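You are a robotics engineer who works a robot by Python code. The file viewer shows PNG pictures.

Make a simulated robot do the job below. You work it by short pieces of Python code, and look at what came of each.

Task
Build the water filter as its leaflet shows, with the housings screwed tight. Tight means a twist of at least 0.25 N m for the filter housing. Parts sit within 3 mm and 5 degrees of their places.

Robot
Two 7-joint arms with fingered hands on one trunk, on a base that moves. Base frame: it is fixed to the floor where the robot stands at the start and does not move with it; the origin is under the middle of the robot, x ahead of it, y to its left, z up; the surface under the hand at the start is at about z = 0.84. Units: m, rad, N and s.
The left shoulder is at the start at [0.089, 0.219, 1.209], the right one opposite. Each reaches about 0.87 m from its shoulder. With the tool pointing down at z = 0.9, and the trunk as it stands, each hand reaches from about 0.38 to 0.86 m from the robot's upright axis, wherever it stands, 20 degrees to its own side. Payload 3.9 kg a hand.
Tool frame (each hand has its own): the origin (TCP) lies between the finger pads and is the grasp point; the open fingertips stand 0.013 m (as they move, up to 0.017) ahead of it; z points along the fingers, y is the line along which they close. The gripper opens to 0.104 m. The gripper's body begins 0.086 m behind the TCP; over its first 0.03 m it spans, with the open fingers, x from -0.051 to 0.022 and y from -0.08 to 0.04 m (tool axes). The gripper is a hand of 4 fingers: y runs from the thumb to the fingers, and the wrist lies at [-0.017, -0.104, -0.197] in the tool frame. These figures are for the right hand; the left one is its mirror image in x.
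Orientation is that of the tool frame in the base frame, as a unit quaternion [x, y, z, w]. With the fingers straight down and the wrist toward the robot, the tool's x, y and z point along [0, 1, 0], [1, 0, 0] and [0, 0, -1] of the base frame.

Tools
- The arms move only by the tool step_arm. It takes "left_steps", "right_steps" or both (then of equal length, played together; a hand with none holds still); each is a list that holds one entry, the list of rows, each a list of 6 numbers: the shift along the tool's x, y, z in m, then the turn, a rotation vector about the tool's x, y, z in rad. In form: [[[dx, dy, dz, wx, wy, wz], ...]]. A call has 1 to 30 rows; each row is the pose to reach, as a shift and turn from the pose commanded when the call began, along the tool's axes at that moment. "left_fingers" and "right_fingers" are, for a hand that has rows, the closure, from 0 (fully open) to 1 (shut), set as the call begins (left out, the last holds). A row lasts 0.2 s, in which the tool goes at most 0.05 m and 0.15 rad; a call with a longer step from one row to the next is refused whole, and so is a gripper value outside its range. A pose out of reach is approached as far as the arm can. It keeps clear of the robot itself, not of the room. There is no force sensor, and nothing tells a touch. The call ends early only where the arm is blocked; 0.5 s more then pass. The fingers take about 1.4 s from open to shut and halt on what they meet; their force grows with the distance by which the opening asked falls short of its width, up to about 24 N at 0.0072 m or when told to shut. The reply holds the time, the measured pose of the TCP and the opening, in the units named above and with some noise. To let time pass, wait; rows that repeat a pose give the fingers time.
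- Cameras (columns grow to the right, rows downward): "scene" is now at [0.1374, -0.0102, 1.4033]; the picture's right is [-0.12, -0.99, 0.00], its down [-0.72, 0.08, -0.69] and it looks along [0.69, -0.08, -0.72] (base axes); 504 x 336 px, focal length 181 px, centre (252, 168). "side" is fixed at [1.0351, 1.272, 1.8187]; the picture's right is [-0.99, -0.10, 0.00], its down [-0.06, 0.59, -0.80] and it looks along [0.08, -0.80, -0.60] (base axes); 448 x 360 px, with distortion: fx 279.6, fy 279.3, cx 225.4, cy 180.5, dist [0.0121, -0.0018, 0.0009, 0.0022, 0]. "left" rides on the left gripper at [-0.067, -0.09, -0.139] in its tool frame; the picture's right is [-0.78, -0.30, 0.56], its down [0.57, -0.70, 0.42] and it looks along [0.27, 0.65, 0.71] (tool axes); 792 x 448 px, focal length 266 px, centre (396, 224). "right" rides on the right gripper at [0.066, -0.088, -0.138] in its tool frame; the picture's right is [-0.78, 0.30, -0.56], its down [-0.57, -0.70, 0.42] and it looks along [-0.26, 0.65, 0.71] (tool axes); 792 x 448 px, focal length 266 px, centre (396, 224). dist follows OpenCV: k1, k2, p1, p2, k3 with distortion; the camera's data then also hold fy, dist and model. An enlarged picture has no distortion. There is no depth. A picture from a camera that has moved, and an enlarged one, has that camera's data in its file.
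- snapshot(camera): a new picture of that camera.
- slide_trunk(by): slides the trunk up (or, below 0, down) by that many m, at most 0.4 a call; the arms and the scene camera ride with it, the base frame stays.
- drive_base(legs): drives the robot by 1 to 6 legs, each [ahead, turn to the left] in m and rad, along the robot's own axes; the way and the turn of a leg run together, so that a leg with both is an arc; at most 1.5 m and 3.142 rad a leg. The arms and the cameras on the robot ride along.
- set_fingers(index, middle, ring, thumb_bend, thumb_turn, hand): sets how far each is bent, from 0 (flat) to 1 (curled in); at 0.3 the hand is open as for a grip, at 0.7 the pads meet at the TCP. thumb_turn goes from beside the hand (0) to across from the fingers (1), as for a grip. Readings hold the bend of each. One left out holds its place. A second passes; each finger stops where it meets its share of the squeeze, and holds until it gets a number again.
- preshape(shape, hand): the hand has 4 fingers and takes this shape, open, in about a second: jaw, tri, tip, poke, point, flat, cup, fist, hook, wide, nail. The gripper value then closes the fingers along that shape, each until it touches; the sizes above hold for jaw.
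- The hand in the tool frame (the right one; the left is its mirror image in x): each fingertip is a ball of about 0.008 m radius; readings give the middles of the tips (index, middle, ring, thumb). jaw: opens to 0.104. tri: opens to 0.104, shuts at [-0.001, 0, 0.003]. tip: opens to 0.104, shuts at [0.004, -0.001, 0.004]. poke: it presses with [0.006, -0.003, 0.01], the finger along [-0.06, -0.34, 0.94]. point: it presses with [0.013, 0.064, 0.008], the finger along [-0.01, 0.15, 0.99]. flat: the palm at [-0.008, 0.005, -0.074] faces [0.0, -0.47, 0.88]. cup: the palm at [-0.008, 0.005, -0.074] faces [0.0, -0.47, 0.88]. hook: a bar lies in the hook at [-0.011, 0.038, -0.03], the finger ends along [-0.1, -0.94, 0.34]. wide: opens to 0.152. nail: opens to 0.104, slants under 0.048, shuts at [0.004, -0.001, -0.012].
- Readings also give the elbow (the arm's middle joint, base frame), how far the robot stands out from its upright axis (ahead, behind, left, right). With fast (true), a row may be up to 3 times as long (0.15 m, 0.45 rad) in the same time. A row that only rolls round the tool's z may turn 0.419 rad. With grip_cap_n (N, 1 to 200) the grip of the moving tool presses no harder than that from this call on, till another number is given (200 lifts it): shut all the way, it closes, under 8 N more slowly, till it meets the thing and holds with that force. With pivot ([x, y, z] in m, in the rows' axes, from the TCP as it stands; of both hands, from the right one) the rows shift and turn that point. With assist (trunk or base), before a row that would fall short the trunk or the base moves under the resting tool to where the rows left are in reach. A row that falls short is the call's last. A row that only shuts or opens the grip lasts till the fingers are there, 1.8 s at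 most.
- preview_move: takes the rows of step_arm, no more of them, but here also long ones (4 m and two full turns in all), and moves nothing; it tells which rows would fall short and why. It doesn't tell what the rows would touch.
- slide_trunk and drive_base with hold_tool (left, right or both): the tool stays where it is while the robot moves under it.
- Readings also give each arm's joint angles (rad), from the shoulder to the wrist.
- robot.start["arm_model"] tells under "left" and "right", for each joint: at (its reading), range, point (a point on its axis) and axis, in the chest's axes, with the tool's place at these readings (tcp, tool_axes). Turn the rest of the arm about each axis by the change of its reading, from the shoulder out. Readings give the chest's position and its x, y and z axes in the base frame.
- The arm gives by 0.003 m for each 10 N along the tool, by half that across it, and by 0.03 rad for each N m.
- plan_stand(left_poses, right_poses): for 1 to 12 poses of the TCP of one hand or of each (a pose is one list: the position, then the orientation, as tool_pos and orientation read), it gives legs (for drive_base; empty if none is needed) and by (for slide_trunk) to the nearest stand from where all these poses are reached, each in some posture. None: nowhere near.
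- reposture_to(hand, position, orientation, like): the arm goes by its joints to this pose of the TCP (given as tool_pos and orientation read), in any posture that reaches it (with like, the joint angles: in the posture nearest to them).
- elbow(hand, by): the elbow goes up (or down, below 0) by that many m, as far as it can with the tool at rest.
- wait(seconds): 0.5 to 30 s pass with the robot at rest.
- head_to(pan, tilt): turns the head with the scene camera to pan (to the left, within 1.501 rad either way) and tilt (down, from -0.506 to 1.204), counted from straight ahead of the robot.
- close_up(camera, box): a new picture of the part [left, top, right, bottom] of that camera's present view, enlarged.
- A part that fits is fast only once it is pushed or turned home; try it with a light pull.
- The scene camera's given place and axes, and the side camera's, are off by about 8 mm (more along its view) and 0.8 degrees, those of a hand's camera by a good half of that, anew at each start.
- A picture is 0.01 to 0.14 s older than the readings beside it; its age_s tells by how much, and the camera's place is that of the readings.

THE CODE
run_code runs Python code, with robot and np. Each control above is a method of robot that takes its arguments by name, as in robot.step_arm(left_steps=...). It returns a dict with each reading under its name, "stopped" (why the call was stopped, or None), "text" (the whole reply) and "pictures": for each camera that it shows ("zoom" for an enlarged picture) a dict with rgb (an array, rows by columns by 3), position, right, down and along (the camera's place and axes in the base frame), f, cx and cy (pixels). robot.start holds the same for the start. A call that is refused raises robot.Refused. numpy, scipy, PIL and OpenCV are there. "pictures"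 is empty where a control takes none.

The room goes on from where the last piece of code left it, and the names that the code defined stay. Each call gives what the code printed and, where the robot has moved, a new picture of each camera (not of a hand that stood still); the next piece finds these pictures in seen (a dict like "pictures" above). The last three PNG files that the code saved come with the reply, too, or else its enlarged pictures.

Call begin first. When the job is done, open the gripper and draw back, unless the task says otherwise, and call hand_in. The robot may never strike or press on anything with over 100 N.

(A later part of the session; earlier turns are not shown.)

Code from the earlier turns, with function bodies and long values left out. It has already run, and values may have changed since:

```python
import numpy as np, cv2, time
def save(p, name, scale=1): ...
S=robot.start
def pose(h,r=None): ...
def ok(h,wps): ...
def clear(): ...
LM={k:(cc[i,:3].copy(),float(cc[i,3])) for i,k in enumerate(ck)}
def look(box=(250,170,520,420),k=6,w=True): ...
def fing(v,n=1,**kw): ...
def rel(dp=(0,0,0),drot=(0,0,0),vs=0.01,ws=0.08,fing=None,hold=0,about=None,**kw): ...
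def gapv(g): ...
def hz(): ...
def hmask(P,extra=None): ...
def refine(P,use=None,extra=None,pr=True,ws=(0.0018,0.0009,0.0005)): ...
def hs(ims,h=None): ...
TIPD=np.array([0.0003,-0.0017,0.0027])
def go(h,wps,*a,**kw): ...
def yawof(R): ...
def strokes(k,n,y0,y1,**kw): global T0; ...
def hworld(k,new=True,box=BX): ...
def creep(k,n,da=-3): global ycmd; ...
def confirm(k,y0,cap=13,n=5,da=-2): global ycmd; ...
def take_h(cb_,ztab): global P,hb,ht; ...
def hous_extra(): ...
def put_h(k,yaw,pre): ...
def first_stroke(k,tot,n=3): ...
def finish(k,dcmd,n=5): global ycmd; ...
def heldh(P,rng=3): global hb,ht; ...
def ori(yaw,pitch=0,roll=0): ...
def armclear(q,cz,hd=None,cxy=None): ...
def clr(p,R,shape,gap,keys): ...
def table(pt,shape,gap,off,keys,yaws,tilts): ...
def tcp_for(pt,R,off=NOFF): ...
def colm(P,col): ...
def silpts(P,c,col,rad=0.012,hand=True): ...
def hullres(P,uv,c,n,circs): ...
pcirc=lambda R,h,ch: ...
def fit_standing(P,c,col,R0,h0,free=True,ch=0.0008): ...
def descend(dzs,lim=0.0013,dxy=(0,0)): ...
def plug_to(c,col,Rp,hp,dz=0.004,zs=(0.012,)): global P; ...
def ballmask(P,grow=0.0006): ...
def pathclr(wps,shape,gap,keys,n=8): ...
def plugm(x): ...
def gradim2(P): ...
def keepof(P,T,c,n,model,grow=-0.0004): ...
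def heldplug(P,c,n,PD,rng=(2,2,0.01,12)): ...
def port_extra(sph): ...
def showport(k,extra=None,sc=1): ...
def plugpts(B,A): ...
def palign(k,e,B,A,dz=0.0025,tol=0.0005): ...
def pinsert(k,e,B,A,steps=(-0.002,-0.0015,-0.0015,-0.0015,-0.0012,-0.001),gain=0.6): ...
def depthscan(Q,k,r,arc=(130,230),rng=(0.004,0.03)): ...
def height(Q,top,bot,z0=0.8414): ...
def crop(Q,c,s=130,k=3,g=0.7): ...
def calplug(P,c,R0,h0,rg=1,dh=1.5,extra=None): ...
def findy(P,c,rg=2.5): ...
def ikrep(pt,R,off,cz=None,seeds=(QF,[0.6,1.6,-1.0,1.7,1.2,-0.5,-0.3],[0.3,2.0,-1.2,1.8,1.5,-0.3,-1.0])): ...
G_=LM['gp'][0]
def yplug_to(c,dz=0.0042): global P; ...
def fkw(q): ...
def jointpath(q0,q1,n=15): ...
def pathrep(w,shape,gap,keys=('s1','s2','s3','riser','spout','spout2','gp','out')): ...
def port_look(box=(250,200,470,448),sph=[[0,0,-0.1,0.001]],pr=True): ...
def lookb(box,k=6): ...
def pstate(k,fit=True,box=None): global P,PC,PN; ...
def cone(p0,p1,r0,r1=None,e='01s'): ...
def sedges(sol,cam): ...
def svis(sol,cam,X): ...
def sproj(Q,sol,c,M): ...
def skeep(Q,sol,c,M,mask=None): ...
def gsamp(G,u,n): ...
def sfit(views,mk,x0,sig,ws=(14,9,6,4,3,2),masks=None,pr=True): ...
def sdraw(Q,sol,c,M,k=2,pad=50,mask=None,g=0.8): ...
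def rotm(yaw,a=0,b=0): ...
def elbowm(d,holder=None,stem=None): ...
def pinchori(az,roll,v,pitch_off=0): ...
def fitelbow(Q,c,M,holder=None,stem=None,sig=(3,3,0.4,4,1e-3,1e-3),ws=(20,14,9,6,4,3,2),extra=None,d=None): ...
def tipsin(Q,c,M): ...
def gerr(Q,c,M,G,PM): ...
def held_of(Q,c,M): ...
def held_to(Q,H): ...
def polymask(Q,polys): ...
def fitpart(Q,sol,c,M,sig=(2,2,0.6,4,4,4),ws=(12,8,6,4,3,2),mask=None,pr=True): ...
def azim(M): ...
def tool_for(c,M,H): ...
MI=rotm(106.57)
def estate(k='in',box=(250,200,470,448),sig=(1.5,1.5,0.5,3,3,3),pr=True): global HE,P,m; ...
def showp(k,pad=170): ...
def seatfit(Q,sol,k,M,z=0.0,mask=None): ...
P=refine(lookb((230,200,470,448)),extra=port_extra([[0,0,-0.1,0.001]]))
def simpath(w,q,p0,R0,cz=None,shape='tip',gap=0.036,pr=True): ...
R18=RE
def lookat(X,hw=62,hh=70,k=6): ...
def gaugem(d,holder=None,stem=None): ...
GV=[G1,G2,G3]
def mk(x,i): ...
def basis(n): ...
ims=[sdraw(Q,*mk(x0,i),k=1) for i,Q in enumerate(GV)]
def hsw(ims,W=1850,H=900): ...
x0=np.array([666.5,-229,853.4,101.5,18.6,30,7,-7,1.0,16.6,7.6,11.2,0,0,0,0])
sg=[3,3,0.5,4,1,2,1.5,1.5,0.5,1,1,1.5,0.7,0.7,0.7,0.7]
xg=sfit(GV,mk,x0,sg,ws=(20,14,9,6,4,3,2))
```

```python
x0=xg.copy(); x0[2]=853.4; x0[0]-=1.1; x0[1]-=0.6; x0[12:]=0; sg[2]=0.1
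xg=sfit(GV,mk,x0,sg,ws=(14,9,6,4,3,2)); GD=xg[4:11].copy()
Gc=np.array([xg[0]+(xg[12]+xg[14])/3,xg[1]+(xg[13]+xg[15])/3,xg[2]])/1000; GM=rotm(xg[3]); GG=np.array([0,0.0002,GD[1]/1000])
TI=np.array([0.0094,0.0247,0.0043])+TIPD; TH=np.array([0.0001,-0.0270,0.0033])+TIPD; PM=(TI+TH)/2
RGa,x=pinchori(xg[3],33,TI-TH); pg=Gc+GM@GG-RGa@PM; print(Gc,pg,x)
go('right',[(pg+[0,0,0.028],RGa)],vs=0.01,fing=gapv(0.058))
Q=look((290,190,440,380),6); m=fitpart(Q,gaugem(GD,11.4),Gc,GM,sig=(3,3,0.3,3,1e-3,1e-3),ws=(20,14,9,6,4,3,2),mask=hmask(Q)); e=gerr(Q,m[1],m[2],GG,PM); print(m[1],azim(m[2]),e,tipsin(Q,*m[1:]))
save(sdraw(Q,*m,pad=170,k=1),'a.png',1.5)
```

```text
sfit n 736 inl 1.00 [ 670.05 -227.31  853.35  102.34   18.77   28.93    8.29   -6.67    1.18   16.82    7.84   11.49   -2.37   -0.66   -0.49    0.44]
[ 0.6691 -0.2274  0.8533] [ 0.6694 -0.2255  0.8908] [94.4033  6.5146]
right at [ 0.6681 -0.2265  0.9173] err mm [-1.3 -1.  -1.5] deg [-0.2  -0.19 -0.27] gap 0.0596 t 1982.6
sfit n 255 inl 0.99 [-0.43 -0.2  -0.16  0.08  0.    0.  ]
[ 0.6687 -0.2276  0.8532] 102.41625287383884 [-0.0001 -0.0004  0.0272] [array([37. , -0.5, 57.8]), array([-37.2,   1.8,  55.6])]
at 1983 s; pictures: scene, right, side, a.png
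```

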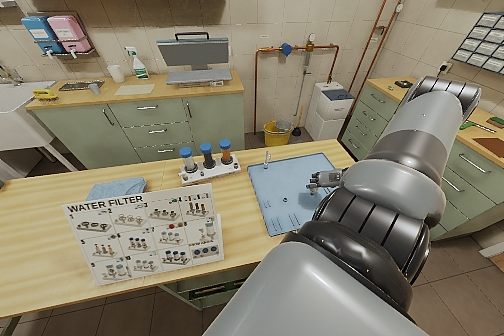

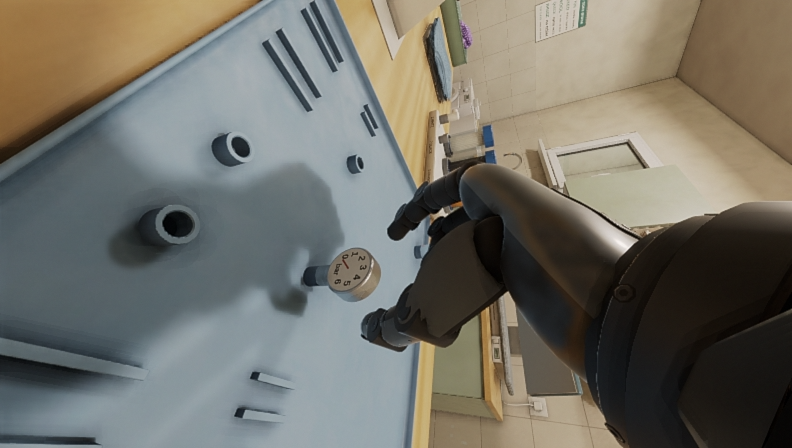

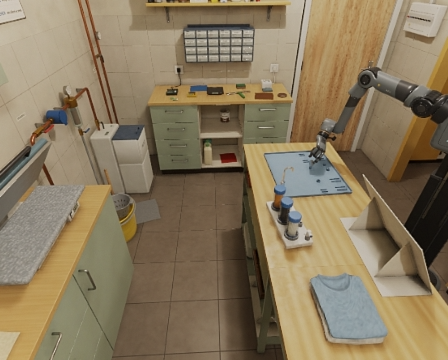

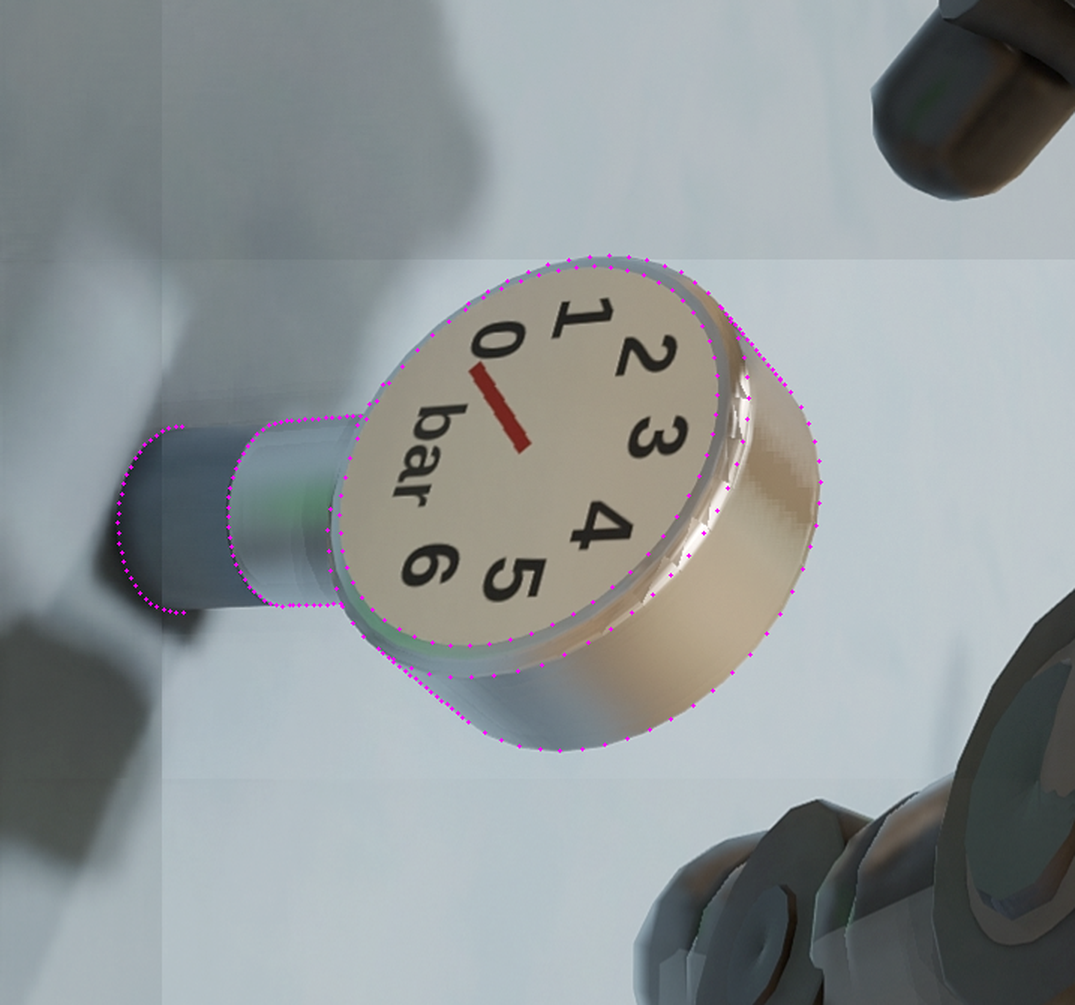

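```python
rel(-e,vs=0.005)
for i in range(4):
    Q=look((290,190,440,380),6); m=fitpart(Q,gaugem(GD,11.4),Gc,GM,sig=(3,3,0.3,3,1e-3,1e-3),ws=(20,14,9,6,4,3,2),mask=hmask(Q)); e=gerr(Q,m[1],m[2],GG,PM); print('err',(e*1000).round(1),tipsin(Q,*m[1:]))
    if np.linalg.norm(e)<0.0009 and abs(e[2])<0.0005: break
    rel(-e*0.8,vs=0.004)
save(sdraw(Q,*m,pad=170,k=1),'a.png',1.5)
```

```text
sfit n 251 inl 1.00 [-1.05 -0.49 -0.64 -0.08  0.    0.  ]
err [-0.  -0.1 -0.2] [array([36.3, -0.7, 29.8]), array([-37. ,   1.6,  28.2])]
at 1985 s; pictures: scene, right, side, a.png
```

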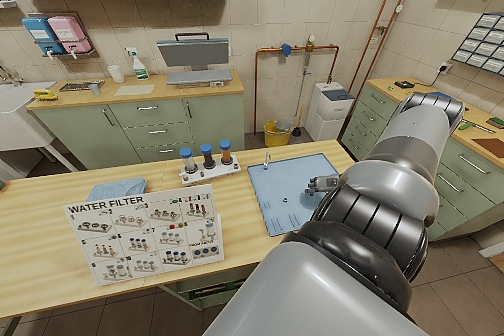

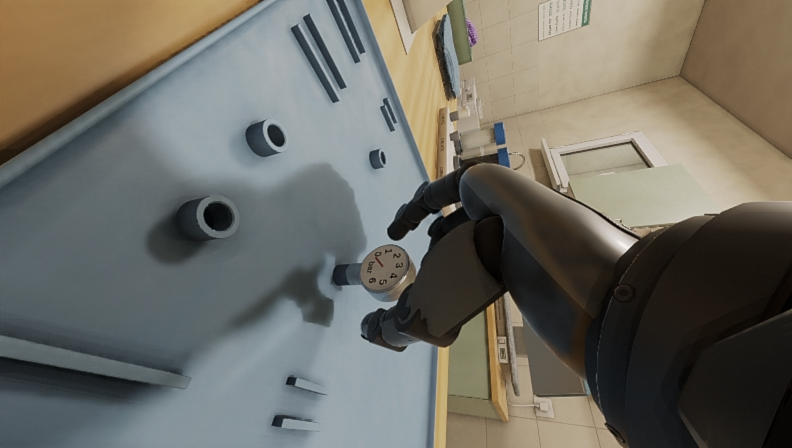

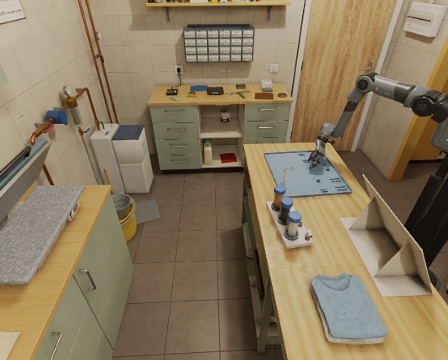

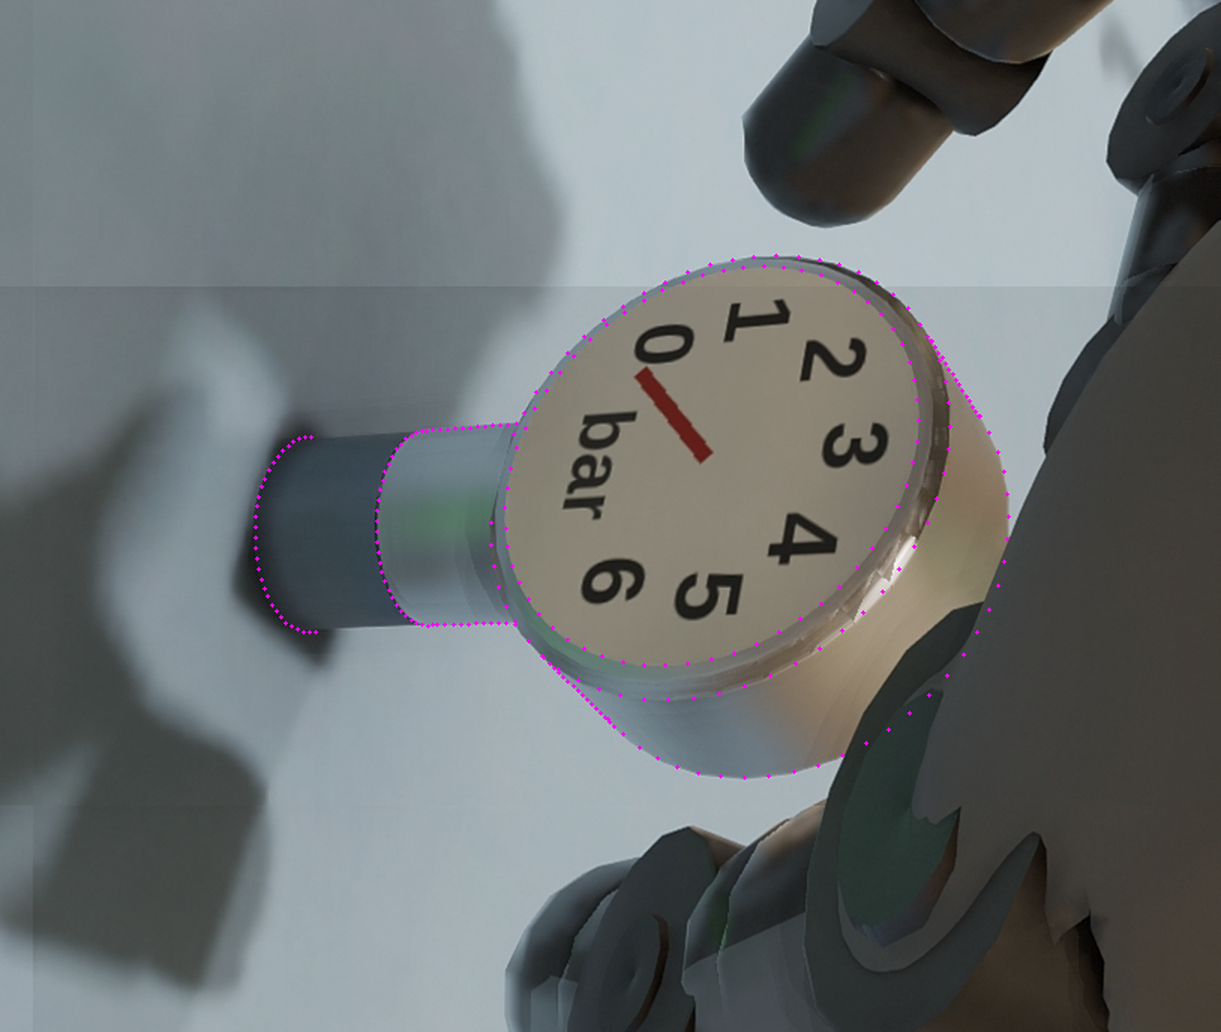

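```python
fing(gapv(0.044),2); print(S['right_finger_gap'])
fing(1.0,3,grip_cap_n=5); print(S['right_finger_gap'])
GPOLY=[[(366,306),(374,295),(388,291),(402,290),(412,275),(430,245),(792,245),(792,448),(600,448),(366,340)]]
Q=look((300,190,440,380),6); m=fitpart(Q,gaugem(GD),m[1],m[2],sig=(2,2,0.6,4,3,3),mask=polymask(Q,GPOLY)); print(tipsin(Q,*m[1:]),Q['gap'])
a=sdraw(Q,*m,pad=130,k=1); HG=held_of(Q,m[1],m[2])
tp=tipsin(Q,*m[1:])
if abs(tp[0][2]+tp[1][2]-2*GD[1])<4 and Q['gap']>0.03:
    rel([0,0,0.022],vs=0.003); print(hz()[0],S['right_finger_gap'])
    Q=look((300,190,440,380),6); m=fitpart(Q,gaugem(GD),*held_to(Q,HG),sig=(2,2,0.6,4,4,4),mask=polymask(Q,GPOLY)); print(tipsin(Q,*m[1:]),Q['gap']); HG=held_of(Q,m[1],m[2])
save(hsw([a,sdraw(Q,*m,pad=130,k=1)]),'a.png')
```

```text
0.0439
0.0335
sfit n 203 inl 1.00 [ 0.21 -0.09  0.26  0.62 -1.32  0.04]
[array([25. , -0.2, 29.7]), array([-26. ,   1.2,  28.2])] 0.0335
[ 0.6688 -0.2253  0.9126] 0.0335
sfit n 205 inl 1.00 [-0.2  -0.18 -0.2  -0.8   0.14 -0.17]
[array([25.2, -0.2, 29.9]), array([-25.8,   0.5,  28.4])] 0.0335
at 1991 s; pictures: scene, right, side, a.png
```

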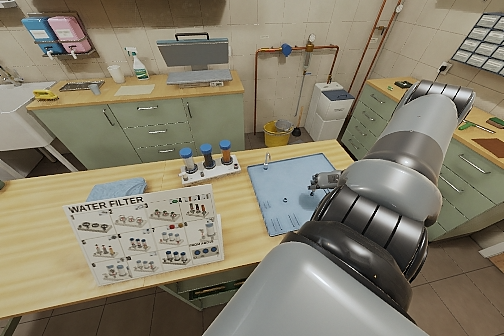

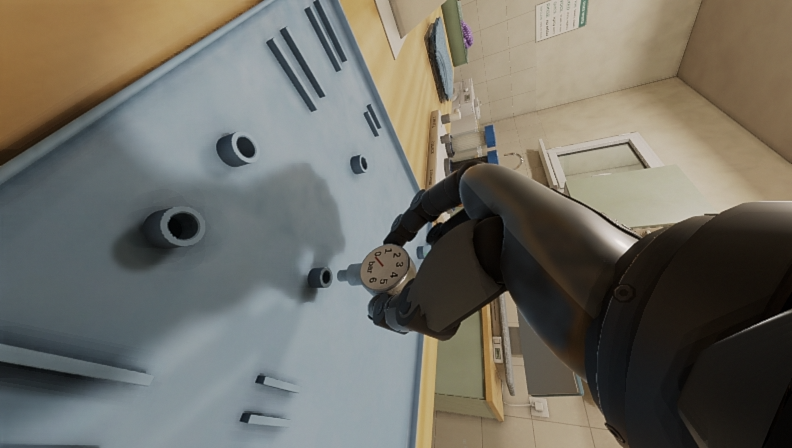

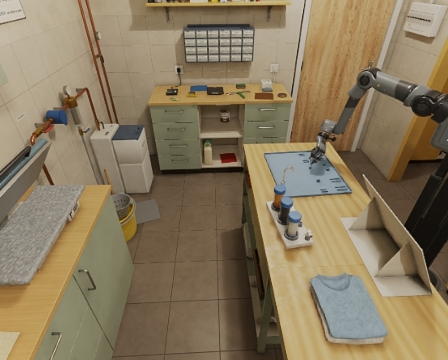

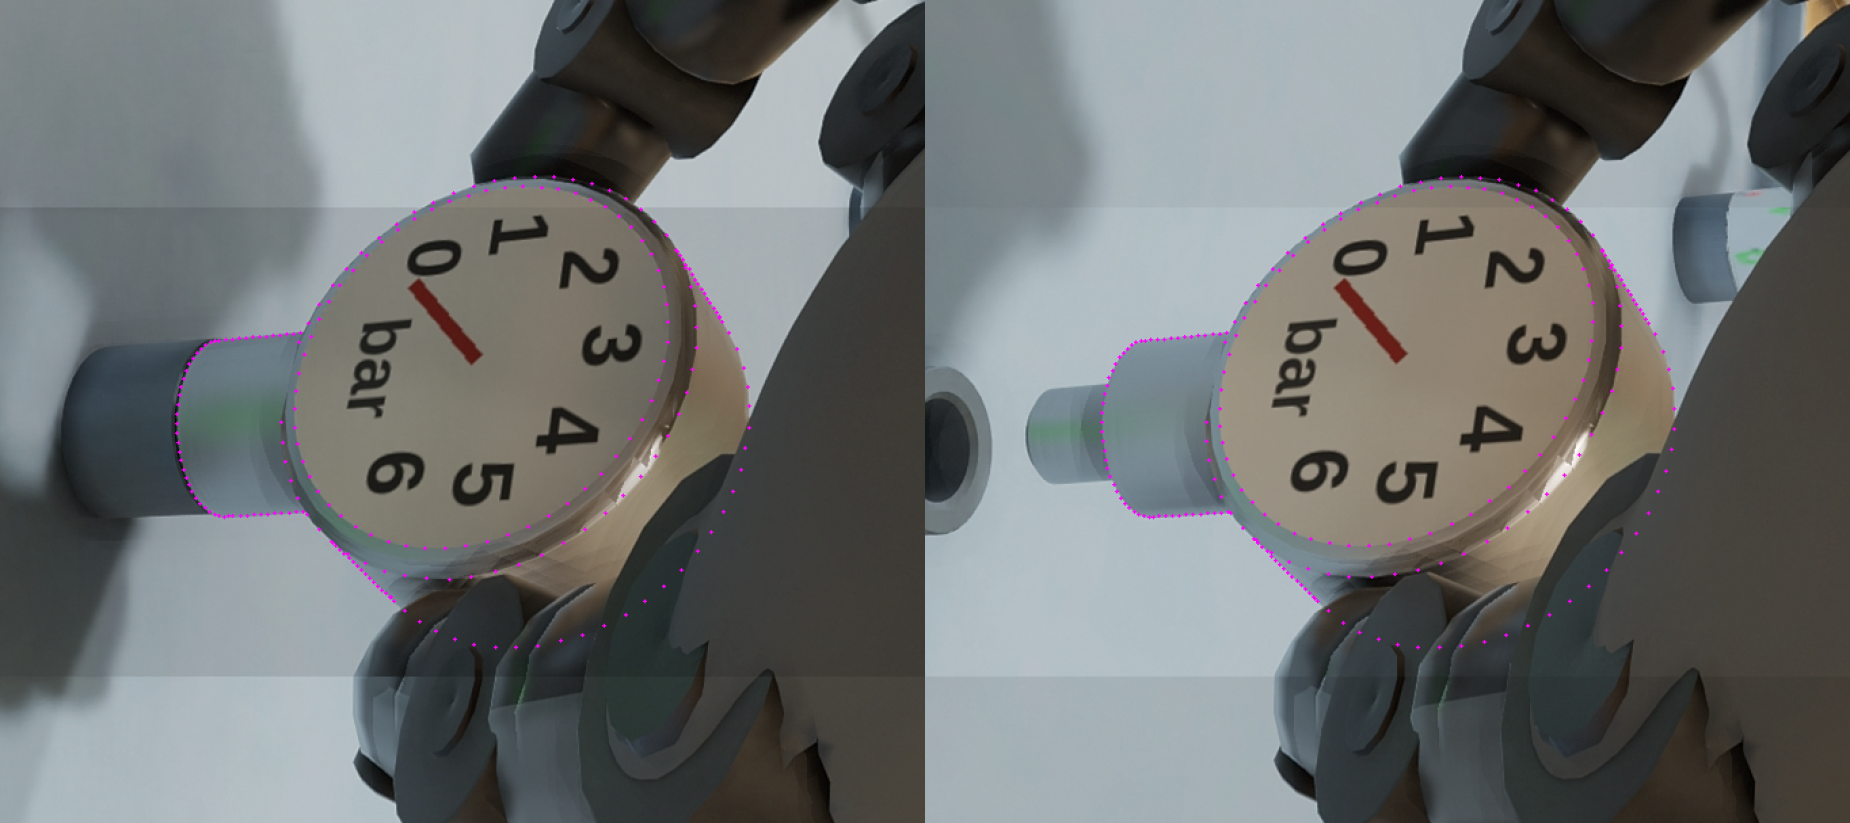

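```python
c0,M0=m[1],m[2]; mk_=polymask(Q,GPOLY)
def mk(x,i): return gaugem(GD,None,tuple(x[6:8])),c0+x[:3]/1000,cv2.Rodrigues(np.radians([x[4],x[5],x[3]]))[0]@M0
x=sfit([Q],mk,[0,0,0,0,0,0,4.3,10.3],[1,1,0.5,2,2,2,1,3],masks=[mk_]); GST=tuple(x[6:8]); m=mk(x,0); GSOL=m[0]; HG=held_of(Q,m[1],m[2])
print('az',azim(m[2]),'tilt',np.degrees(m[2][:2,2]),tipsin(Q,*m[1:]))
t,R=pose('right'); pG,RGp=tool_for(G_+[0,0,0.02],MI,HG); print(pG)
Rt=R18
fw=[(np.array([0.672,-0.20,0.945]),R),(np.array([0.675,-0.12,0.95]),Rt),(np.array([0.72,0.05,0.955]),Rt),(np.array([0.745,0.2,0.962]),Rt),(np.array([0.752,0.27,0.962]),Rt),(np.array([0.758,0.29,0.962]),RGp),(pG+[-0.016,-0.004,0.008],RGp),(pG,RGp),(pG-[0,0,0.022],RGp)]
simpath(fw,S['right_joint angles'],t,R); print(ok('right',fw))
save(sdraw(Q,*m,pad=60,k=1),'a.png',1.3)
```

```text
sfit n 258 inl 1.00 [ 0.04 -0.02 -0.01  0.03 -0.08 -0.03  4.3  10.21]
az 102.10270263309724 tilt [-0.1786  1.2686] [array([25.2, -0.2, 29.9]), array([-25.8,   0.5,  28.4])]
[0.7867 0.3043 0.9434]
[ 0.672 -0.2    0.945] [-0.08  1.95 -1.49  1.76  1.18  0.99 -0.53] m 0.61 dq 0.02 leaf 0.439 hand 0.364 clr 170spout el [ 0.46 -0.24  1.42]
[ 0.675 -0.12   0.95 ] [-0.    2.01 -1.34  1.85  0.92  0.68 -0.08] m 0.55 dq 0.06 leaf 0.437 hand 0.294 clr 110spout el [ 0.47 -0.23  1.44]
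[0.72  0.05  0.955] [ 0.24  1.79 -1.18  1.83  0.6   0.25  0.3 ] m 0.56 dq 0.08 leaf 0.307 hand 0.191 clr 78spout el [ 0.49 -0.23  1.39]
[0.745 0.2   0.962] [ 0.94  1.5  -1.7   1.62  0.21  0.11  0.84] m 0.70 dq 0.08 leaf 0.211 hand 0.122 clr 64s2 el [ 0.54 -0.15  1.35]
[0.752 0.27  0.962] [ 1.13  1.32 -1.86  1.49  0.24  0.09  0.94] m 0.71 dq 0.02 leaf 0.187 hand 0.091 clr 47s1 el [ 0.56 -0.09  1.35]
[0.758 0.29  0.962] [ 0.65  1.24 -1.24  1.49 -0.01 -0.05  0.69] m 0.77 dq 0.07 leaf 0.157 hand 0.091 clr 46s1 el [ 0.54 -0.13  1.27]
[0.771 0.3   0.951] [ 0.68  1.18 -1.27  1.39  0.   -0.01  0.68] m 1.03 dq 0.01 leaf 0.157 hand 0.099 clr 28s1 el [ 0.54 -0.11  1.26]
[0.787 0.304 0.943] [ 0.71  1.13 -1.29  1.29  0.02  0.04  0.67] m 1.13 dq 0.01 leaf 0.162 hand 0.108 clr 10s1 el [ 0.54 -0.09  1.26]
[0.787 0.304 0.921] [ 0.66  1.07 -1.24  1.22  0.01  0.05  0.62] m 1.18 dq 0.01 leaf 0.166 hand 0.122 clr 9s1 el [ 0.54 -0.09  1.24]
True
at 1991 s; pictures: scene, side, a.png
```

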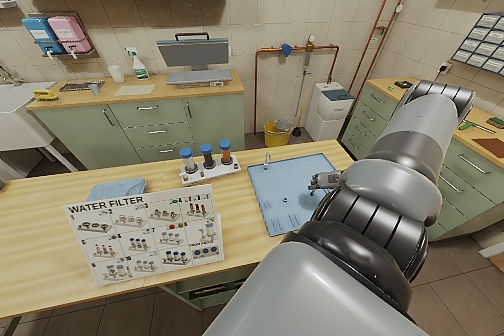

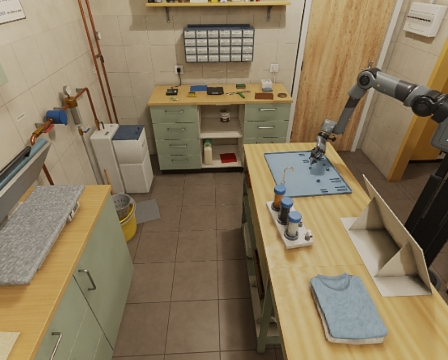

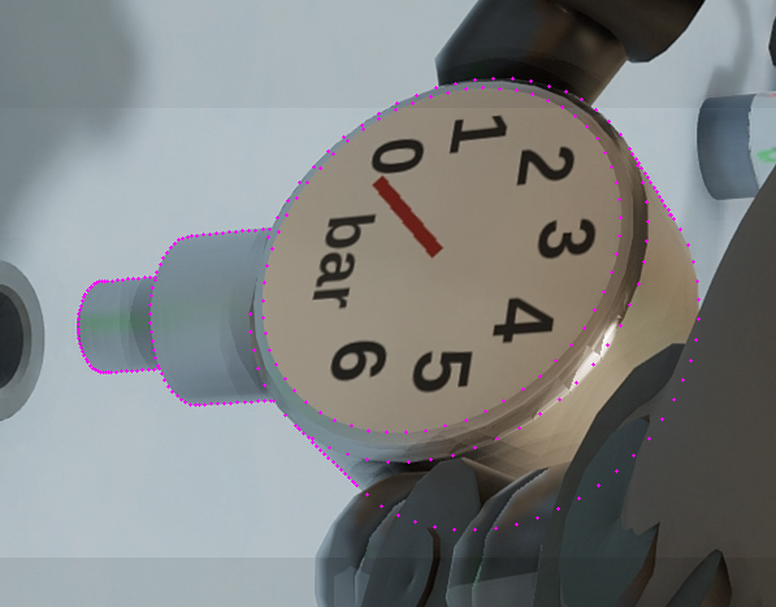

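```python
for wp in fw[:7]:
    go('right',[wp],vs=0.02,ws=0.06); print(clear())
FS={'gp':dict(H=HG,sol=GSOL,poly=GPOLY,sph=(([0,0,-0.006],0.0065),([0,0,0.005],0.0095),([0,0,0.029],0.021)))}
def fstate(k,box=(250,180,470,448),sig=(1.5,1.5,0.5,3,3,3),pr=True):
    global P,m
    F=FS[k]; H=F['H']; Q=lookb(box); ex=[[*(H[0]+H[1]@np.array(p)),r] for p,r in F['sph']]
    P=refine(Q,extra=port_extra(ex),pr=pr)
    m=fitpart(P,F['sol'],*held_to(P,H),sig=sig,mask=polymask(P,F['poly']),pr=pr); F['H']=held_of(P,m[1],m[2])
    e=m[1]-LM[k][0]; tip=m[1]-m[2][:,2]*0.0112-LM[k][0]
    print('   base',(e*1000).round(1),'tip',(tip*1000).round(1),'az %.1f'%azim(m[2]),'tilt',np.degrees(m[2][:2,2]).round(1),'gap',P['gap'],tipsin(P,*m[1:])); return e,tip
e,tip=fstate('gp'); save(showp('gp'),'a.png')
```

```text
right at [ 0.6711 -0.1998  0.9433] err mm [-0.9  0.2 -1.7] deg [-0.11 -0.11 -0.04] gap 0.0335 t 1992.5
elbow [ 0.464 -0.242  1.426] leaf 0.439 q [-0.084, 1.957, -1.487, 1.77, 1.185, 0.991, -0.532]
right at [ 0.6761 -0.1191  0.9529] err mm [1.1 0.9 2.9] deg [-0.16  0.28  0.23] gap 0.0335 t 1994.0
elbow [ 0.464 -0.233  1.445] leaf 0.437 q [-0.016, 2.023, -1.33, 1.85, 0.902, 0.691, -0.065]
right at [0.7195 0.0491 0.9542] err mm [-0.5 -0.9 -0.8] deg [ 0.26 -0.15 -0.19] gap 0.0335 t 1996.1
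elbow [ 0.488 -0.228  1.388] leaf 0.306 q [0.215, 1.799, -1.147, 1.847, 0.648, 0.244, 0.262]
right at [0.7449 0.1987 0.9628] err mm [-0.1 -1.3  0.8] deg [-0.15 -0.06  0.21] gap 0.0334 t 1998.2
elbow [ 0.541 -0.15   1.354] leaf 0.211 q [0.963, 1.508, -1.726, 1.635, 0.25, 0.106, 0.805]
right at [0.7523 0.2721 0.9627] err mm [0.3 2.1 0.7] deg [-0.15 -0.06  0.21] gap 0.0334 t 1999.5
elbow [ 0.559 -0.09   1.348] leaf 0.186 q [1.155, 1.318, -1.883, 1.499, 0.283, 0.077, 0.899]
right at [0.7576 0.2881 0.9608] err mm [-0.4 -1.9 -1.2] deg [ 0.11  0.17 -0.5 ] gap 0.0334 t 2000.9
elbow [ 0.538 -0.128  1.27 ] leaf 0.156 q [0.634, 1.248, -1.225, 1.504, 0.017, -0.066, 0.663]
right at [0.7698 0.301  0.951 ] err mm [-0.9  0.7 -0.4] deg [-0.16 -0.26  0.1 ] gap 0.0334 t 2001.9
elbow [ 0.541 -0.109  1.261] leaf 0.160 q [0.681, 1.183, -1.264, 1.403, 0.033, -0.028, 0.642]
refine [-1.4  0.1 -1.1] [0.16 0.09 0.01] [('s1', 34), ('s2', 64), ('in', 33), ('gp', 44)] inl 0.91
sfit n 258 inl 0.99 [ 0.1  -0.41 -0.23  0.08 -0.51 -0.38]
   base [-19.7  -3.3  27.3] tip [-19.6  -3.4  16.1] az 106.7 tilt [-0.6  0.5] gap 0.0334 [array([24.3,  0.3, 30.2]), array([-25.8,   0.3,  28.9])]
at 2002 s; pictures: scene, right, side, a.png
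```

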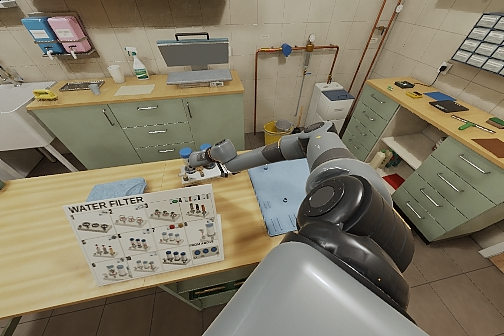

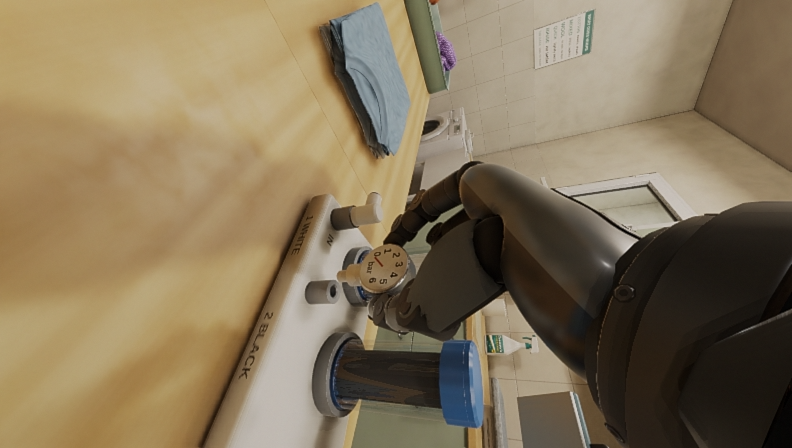

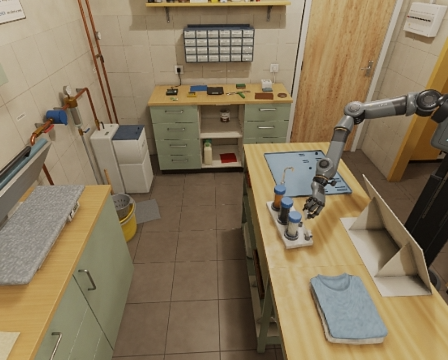

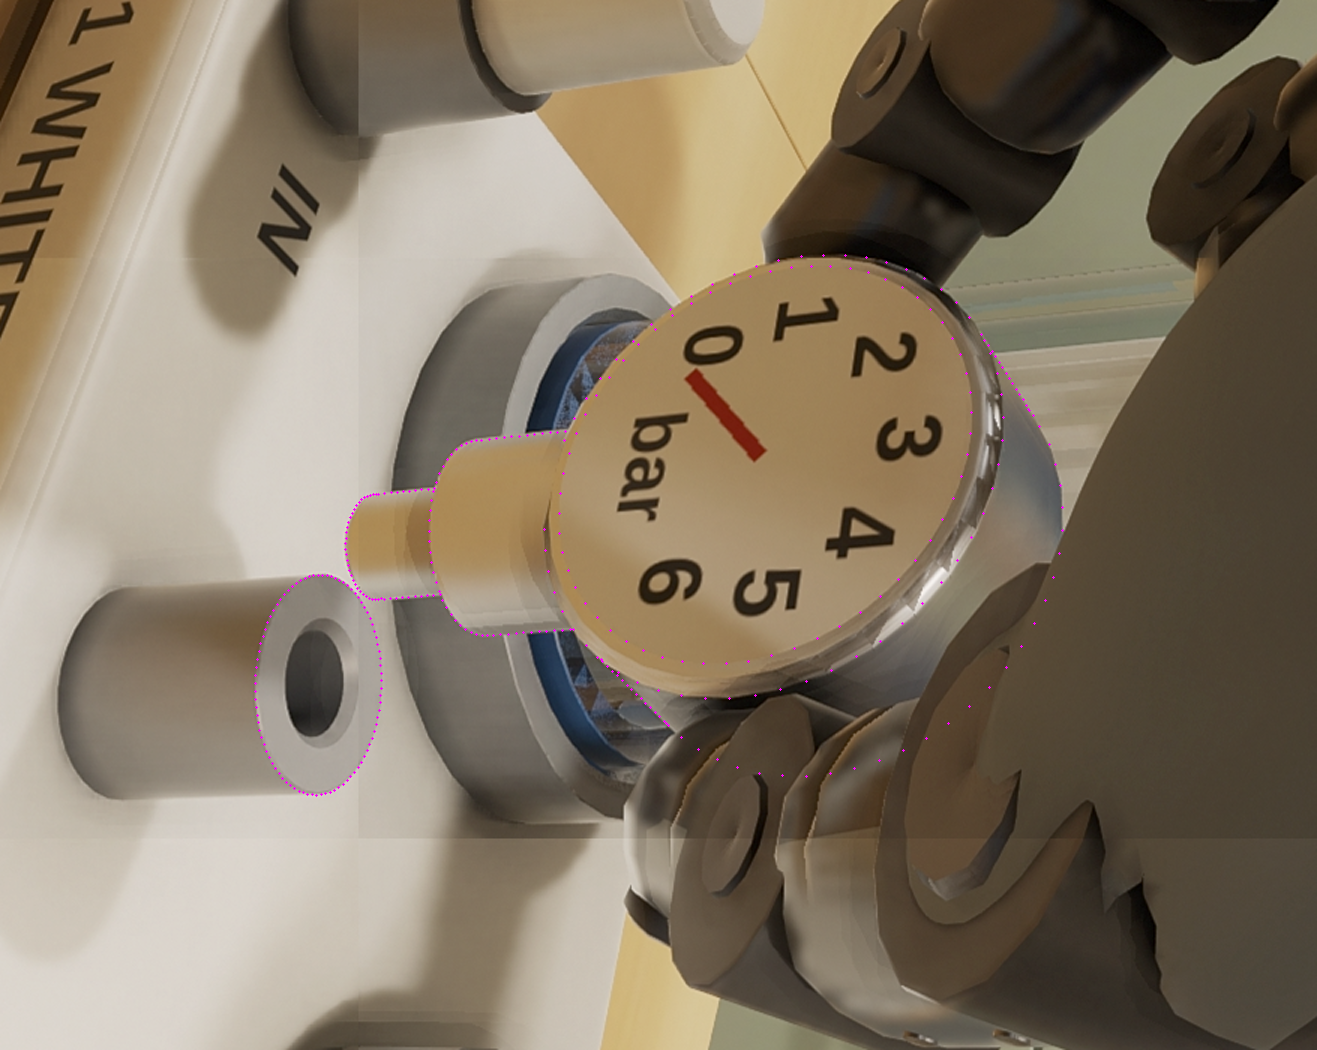

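```python
BIAS=np.array([-0.003,0,0.0])
rel([-tip[0],-tip[1],0.006-tip[2]],vs=0.006); e,tip=fstate('gp')
for i in range(5):
    rel([-tip[0]*0.8,-tip[1]*0.8,0.002-tip[2]],vs=0.004); e,tip=fstate('gp')
    if np.linalg.norm(tip[:2])<0.0006: break
save(showp('gp'),'a.png')
```

```text
refine [-0.7 -0.6  0.1] [0.05 0.11 0.06] [('s1', 33), ('s2', 63), ('in', 34), ('gp', 38)] inl 0.94
sfit n 257 inl 0.99 [-0.01  0.03 -0.01 -0.11  0.1   0.06]
   base [-0.8 -0.2 16.6] tip [-0.7 -0.3  5.4] az 106.6 tilt [-0.5  0.3] gap 0.0334 [array([24.3,  0.4, 30.1]), array([-25.8,   0.3,  29. ])]
refine [-1.4  0.   0.2] [0.08 0.17 0.01] [('s1', 26), ('s2', 63), ('in', 35), ('gp', 35)] inl 0.91
sfit n 256 inl 1.00 [ 0.   -0.02 -0.03 -0.05 -0.1   0.07]
   base [-0.  -0.4 13.2] tip [ 0.1 -0.5  2. ] az 106.6 tilt [-0.5  0.4] gap 0.0334 [array([24.3,  0.4, 30.2]), array([-25.8,   0.3,  29. ])]
at 2005 s; pictures: scene, right, side, a.png
```

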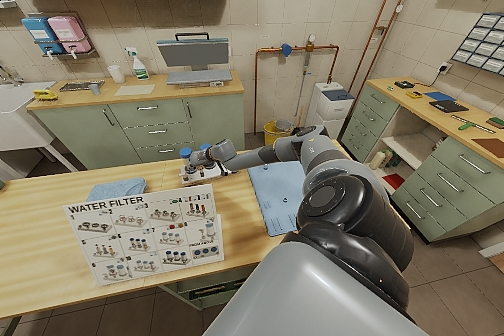

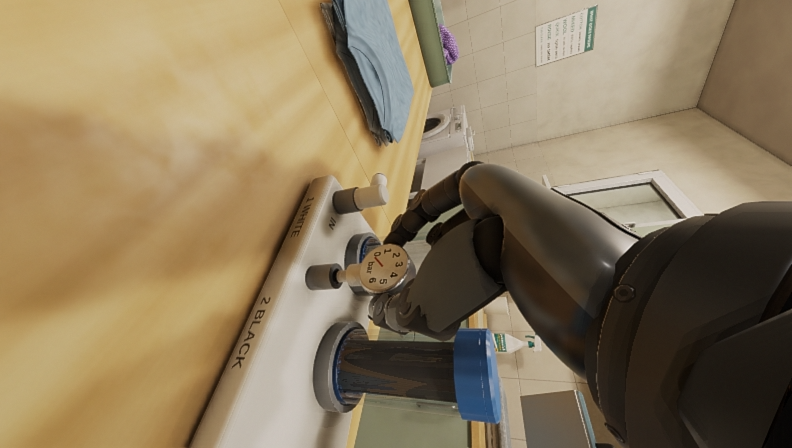

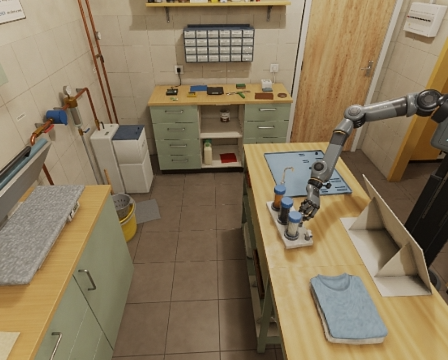

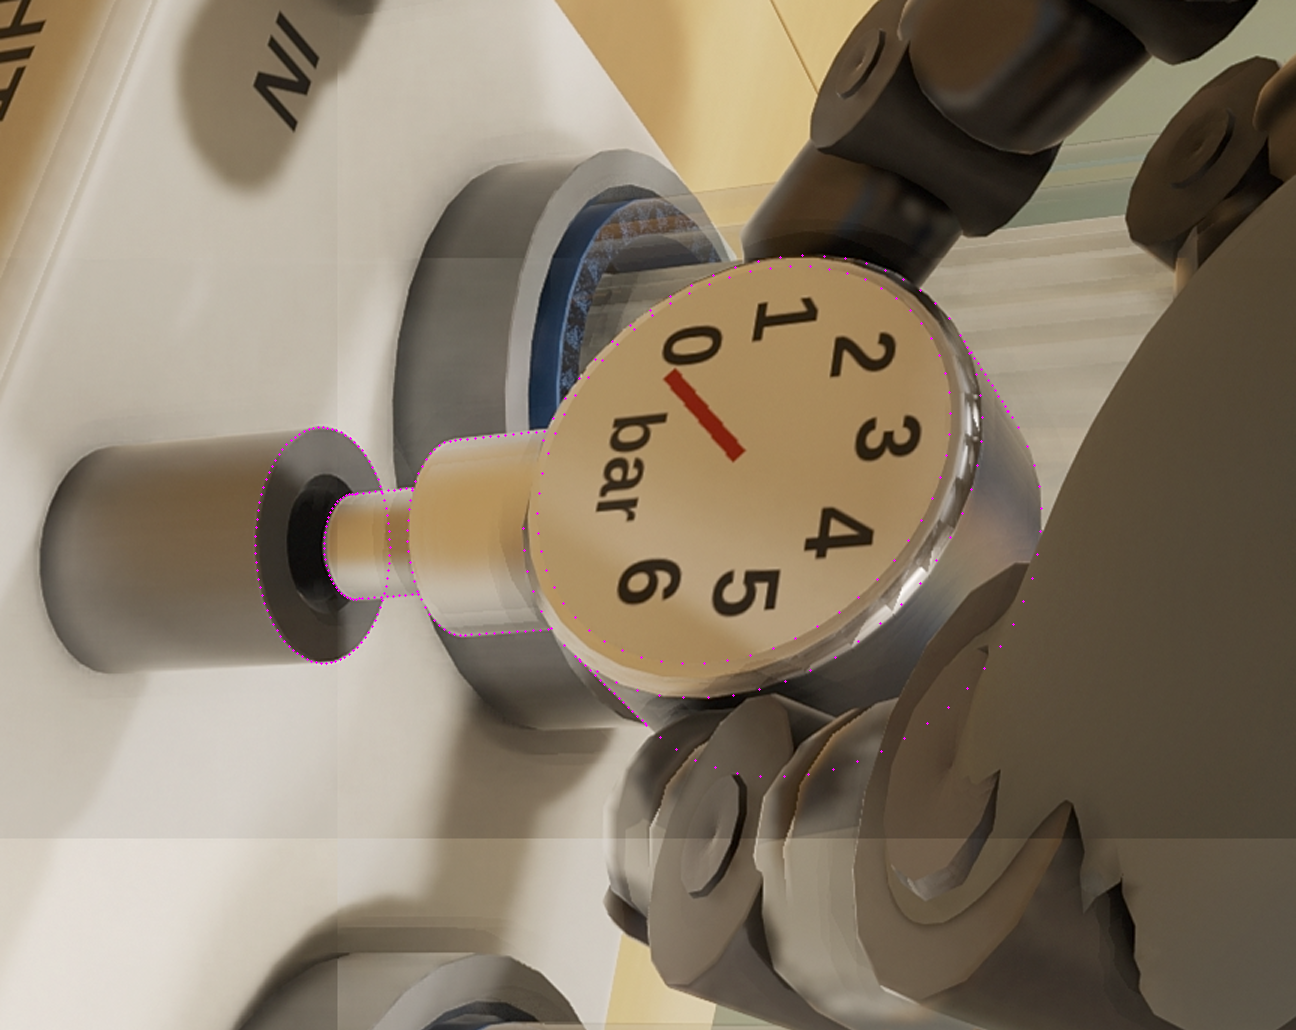

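```python
FS['gp']['sol']=gaugem(GD)
rel([0,0.0004,-0.007],vs=0.002); print(hz()[0]); e,tip=fstate('gp')
save(showp('gp',100),'a.png')
```

```text
[0.7898 0.3047 0.9301]
refine [-0.  -0.  -0.3] [0.08 0.11 0.07] [('s1', 22), ('s2', 63), ('in', 35), ('gp', 23)] inl 0.91
sfit n 201 inl 1.00 [-0.12 -0.59  0.38  1.68 -0.45  0.32]
   base [-0.2 -0.4  6.4] tip [-0.2 -0.5 -4.8] az 108.2 tilt [-0.1  0.9] gap 0.0343 [array([24.3, -0.1, 30.5]), array([-24.4,   0.7,  29. ])]
at 2007 s; pictures: scene, right, side, a.png
```

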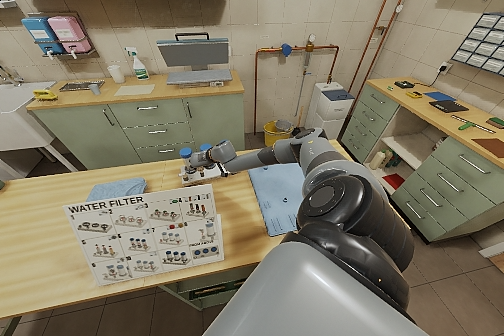

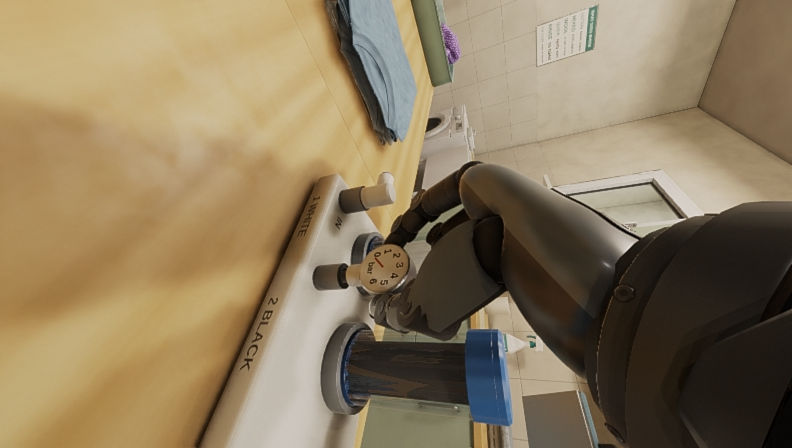

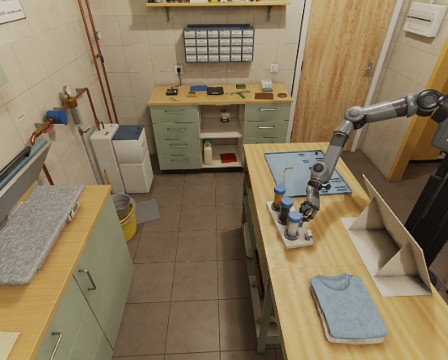

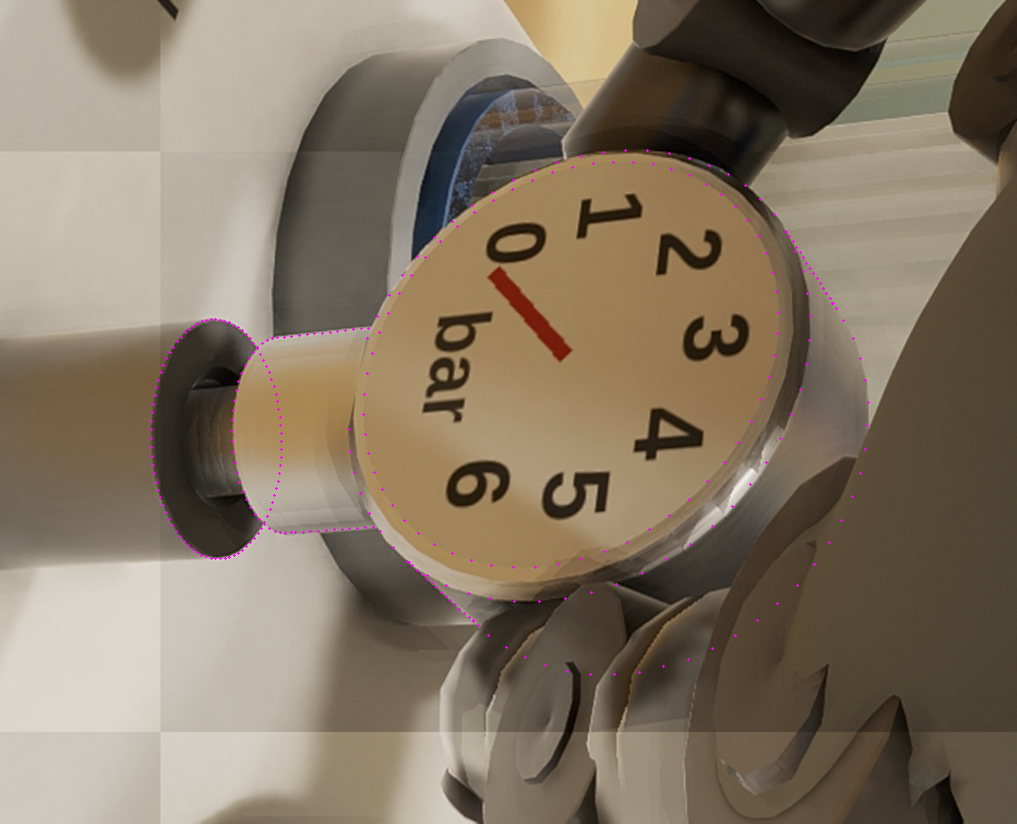

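```python
rel([0,0,-0.004],[0,0,-1.6],vs=0.0015,about=G_+[0.003,0,0.03]); print(hz()[0]); e,tip=fstate('gp')
save(showp('gp',100),'a.png')
```

```text
[0.7914 0.305  0.9257]
refine [-1.   0.  -0.2] [0.07 0.13 0.04] [('s1', 22), ('s2', 63), ('in', 34), ('gp', 17)] inl 0.85
sfit n 201 inl 0.99 [-0.42 -0.19  0.02  0.03 -0.31  0.74]
   base [-0.  -0.3  2.1] tip [-0.1 -0.5 -9.1] az 106.9 tilt [0.7 1.2] gap 0.0344 [array([24.3, -0.2, 30.6]), array([-24.4,   0.7,  28.9])]
at 2009 s; pictures: scene, right, side, a.png
```

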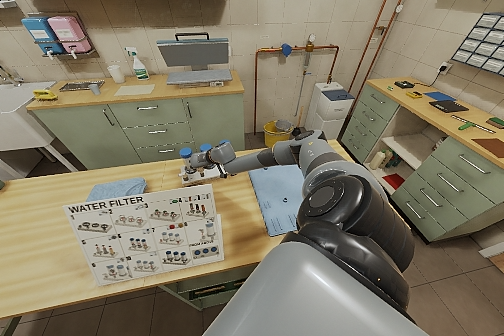

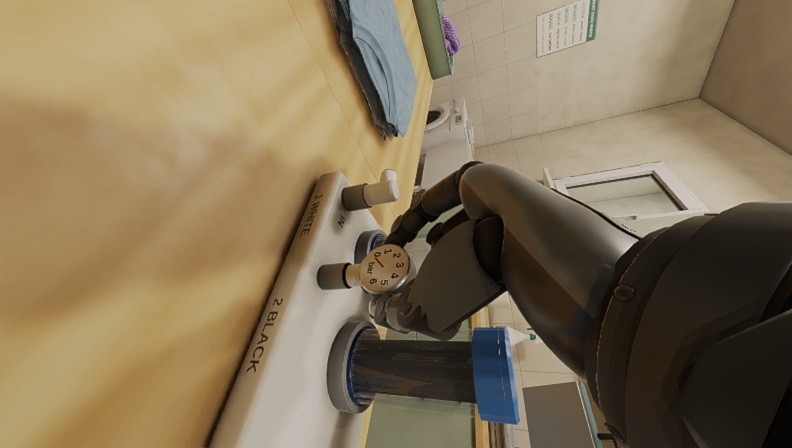

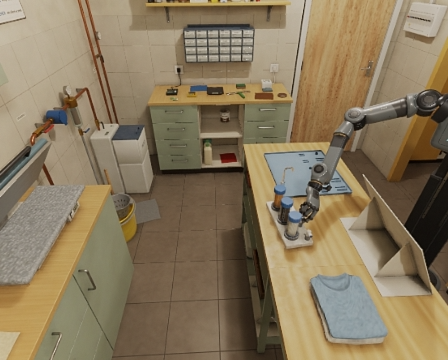

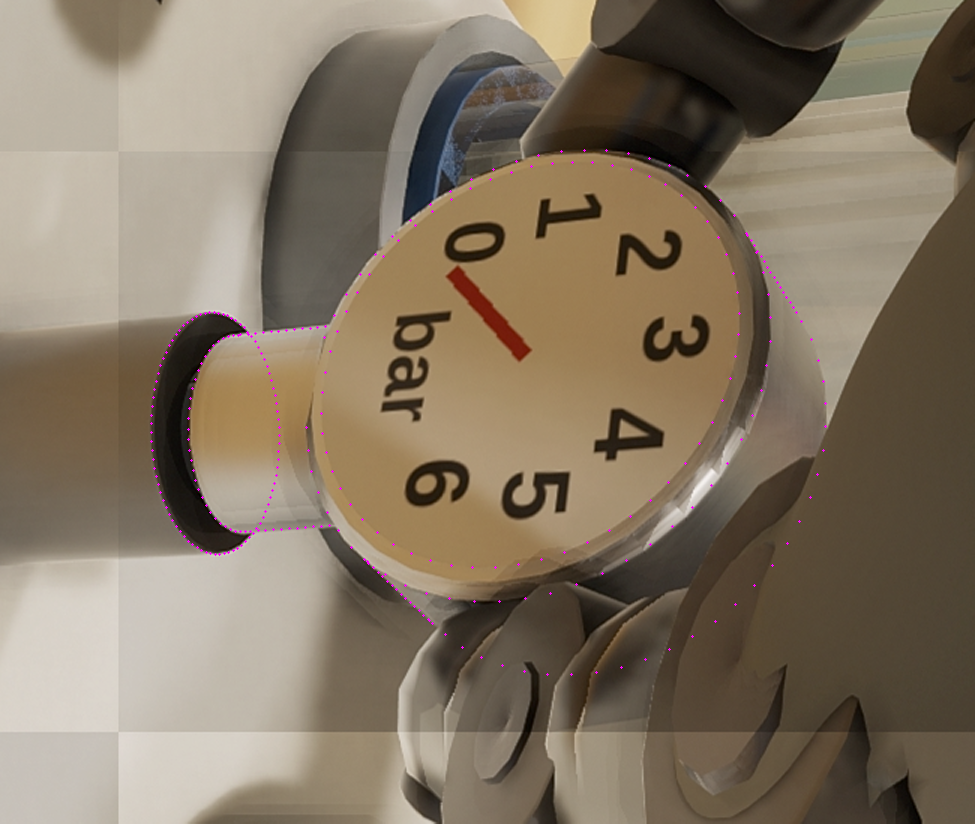

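```python
z0=hz()[0][2]; rel([-0.0003,-0.0003,-0.003],vs=0.001); print(hz()[0],hz()[0][2]-z0); e,tip=fstate('gp')
m=seatfit(P,gaugem(GD),'gp',m[2],max(e[2],0.0005),polymask(P,GPOLY))
save(showp('gp',100),'a.png')
```

```text
[0.79   0.3044 0.9252] -0.0007375151992266016
refine [-0.8  0.3 -1. ] [ 0.1   0.12 -0.02] [('s1', 19), ('s2', 63), ('in', 36), ('gp', 11)] inl 0.91
sfit n 196 inl 0.94 [ 0.69  0.44  0.09  1.73 -0.39 -1.02]
   base [-0.6 -0.4  0.8] tip [ -0.5  -0.7 -10.4] az 108.6 tilt [-0.3  1.5] gap 0.0302 [array([22.9, -0.2, 29.8]), array([-22.4,   1.8,  29.2])]
sfit n 195 inl 0.93 [-0.16 -0.03 -0.35  0.29 -0.23  0.12]
   on axis: [-0.16 -0.03  0.49] az 108.9 tilt [-0.2  1.7]
at 2012 s; pictures: scene, right, side, a.png
```

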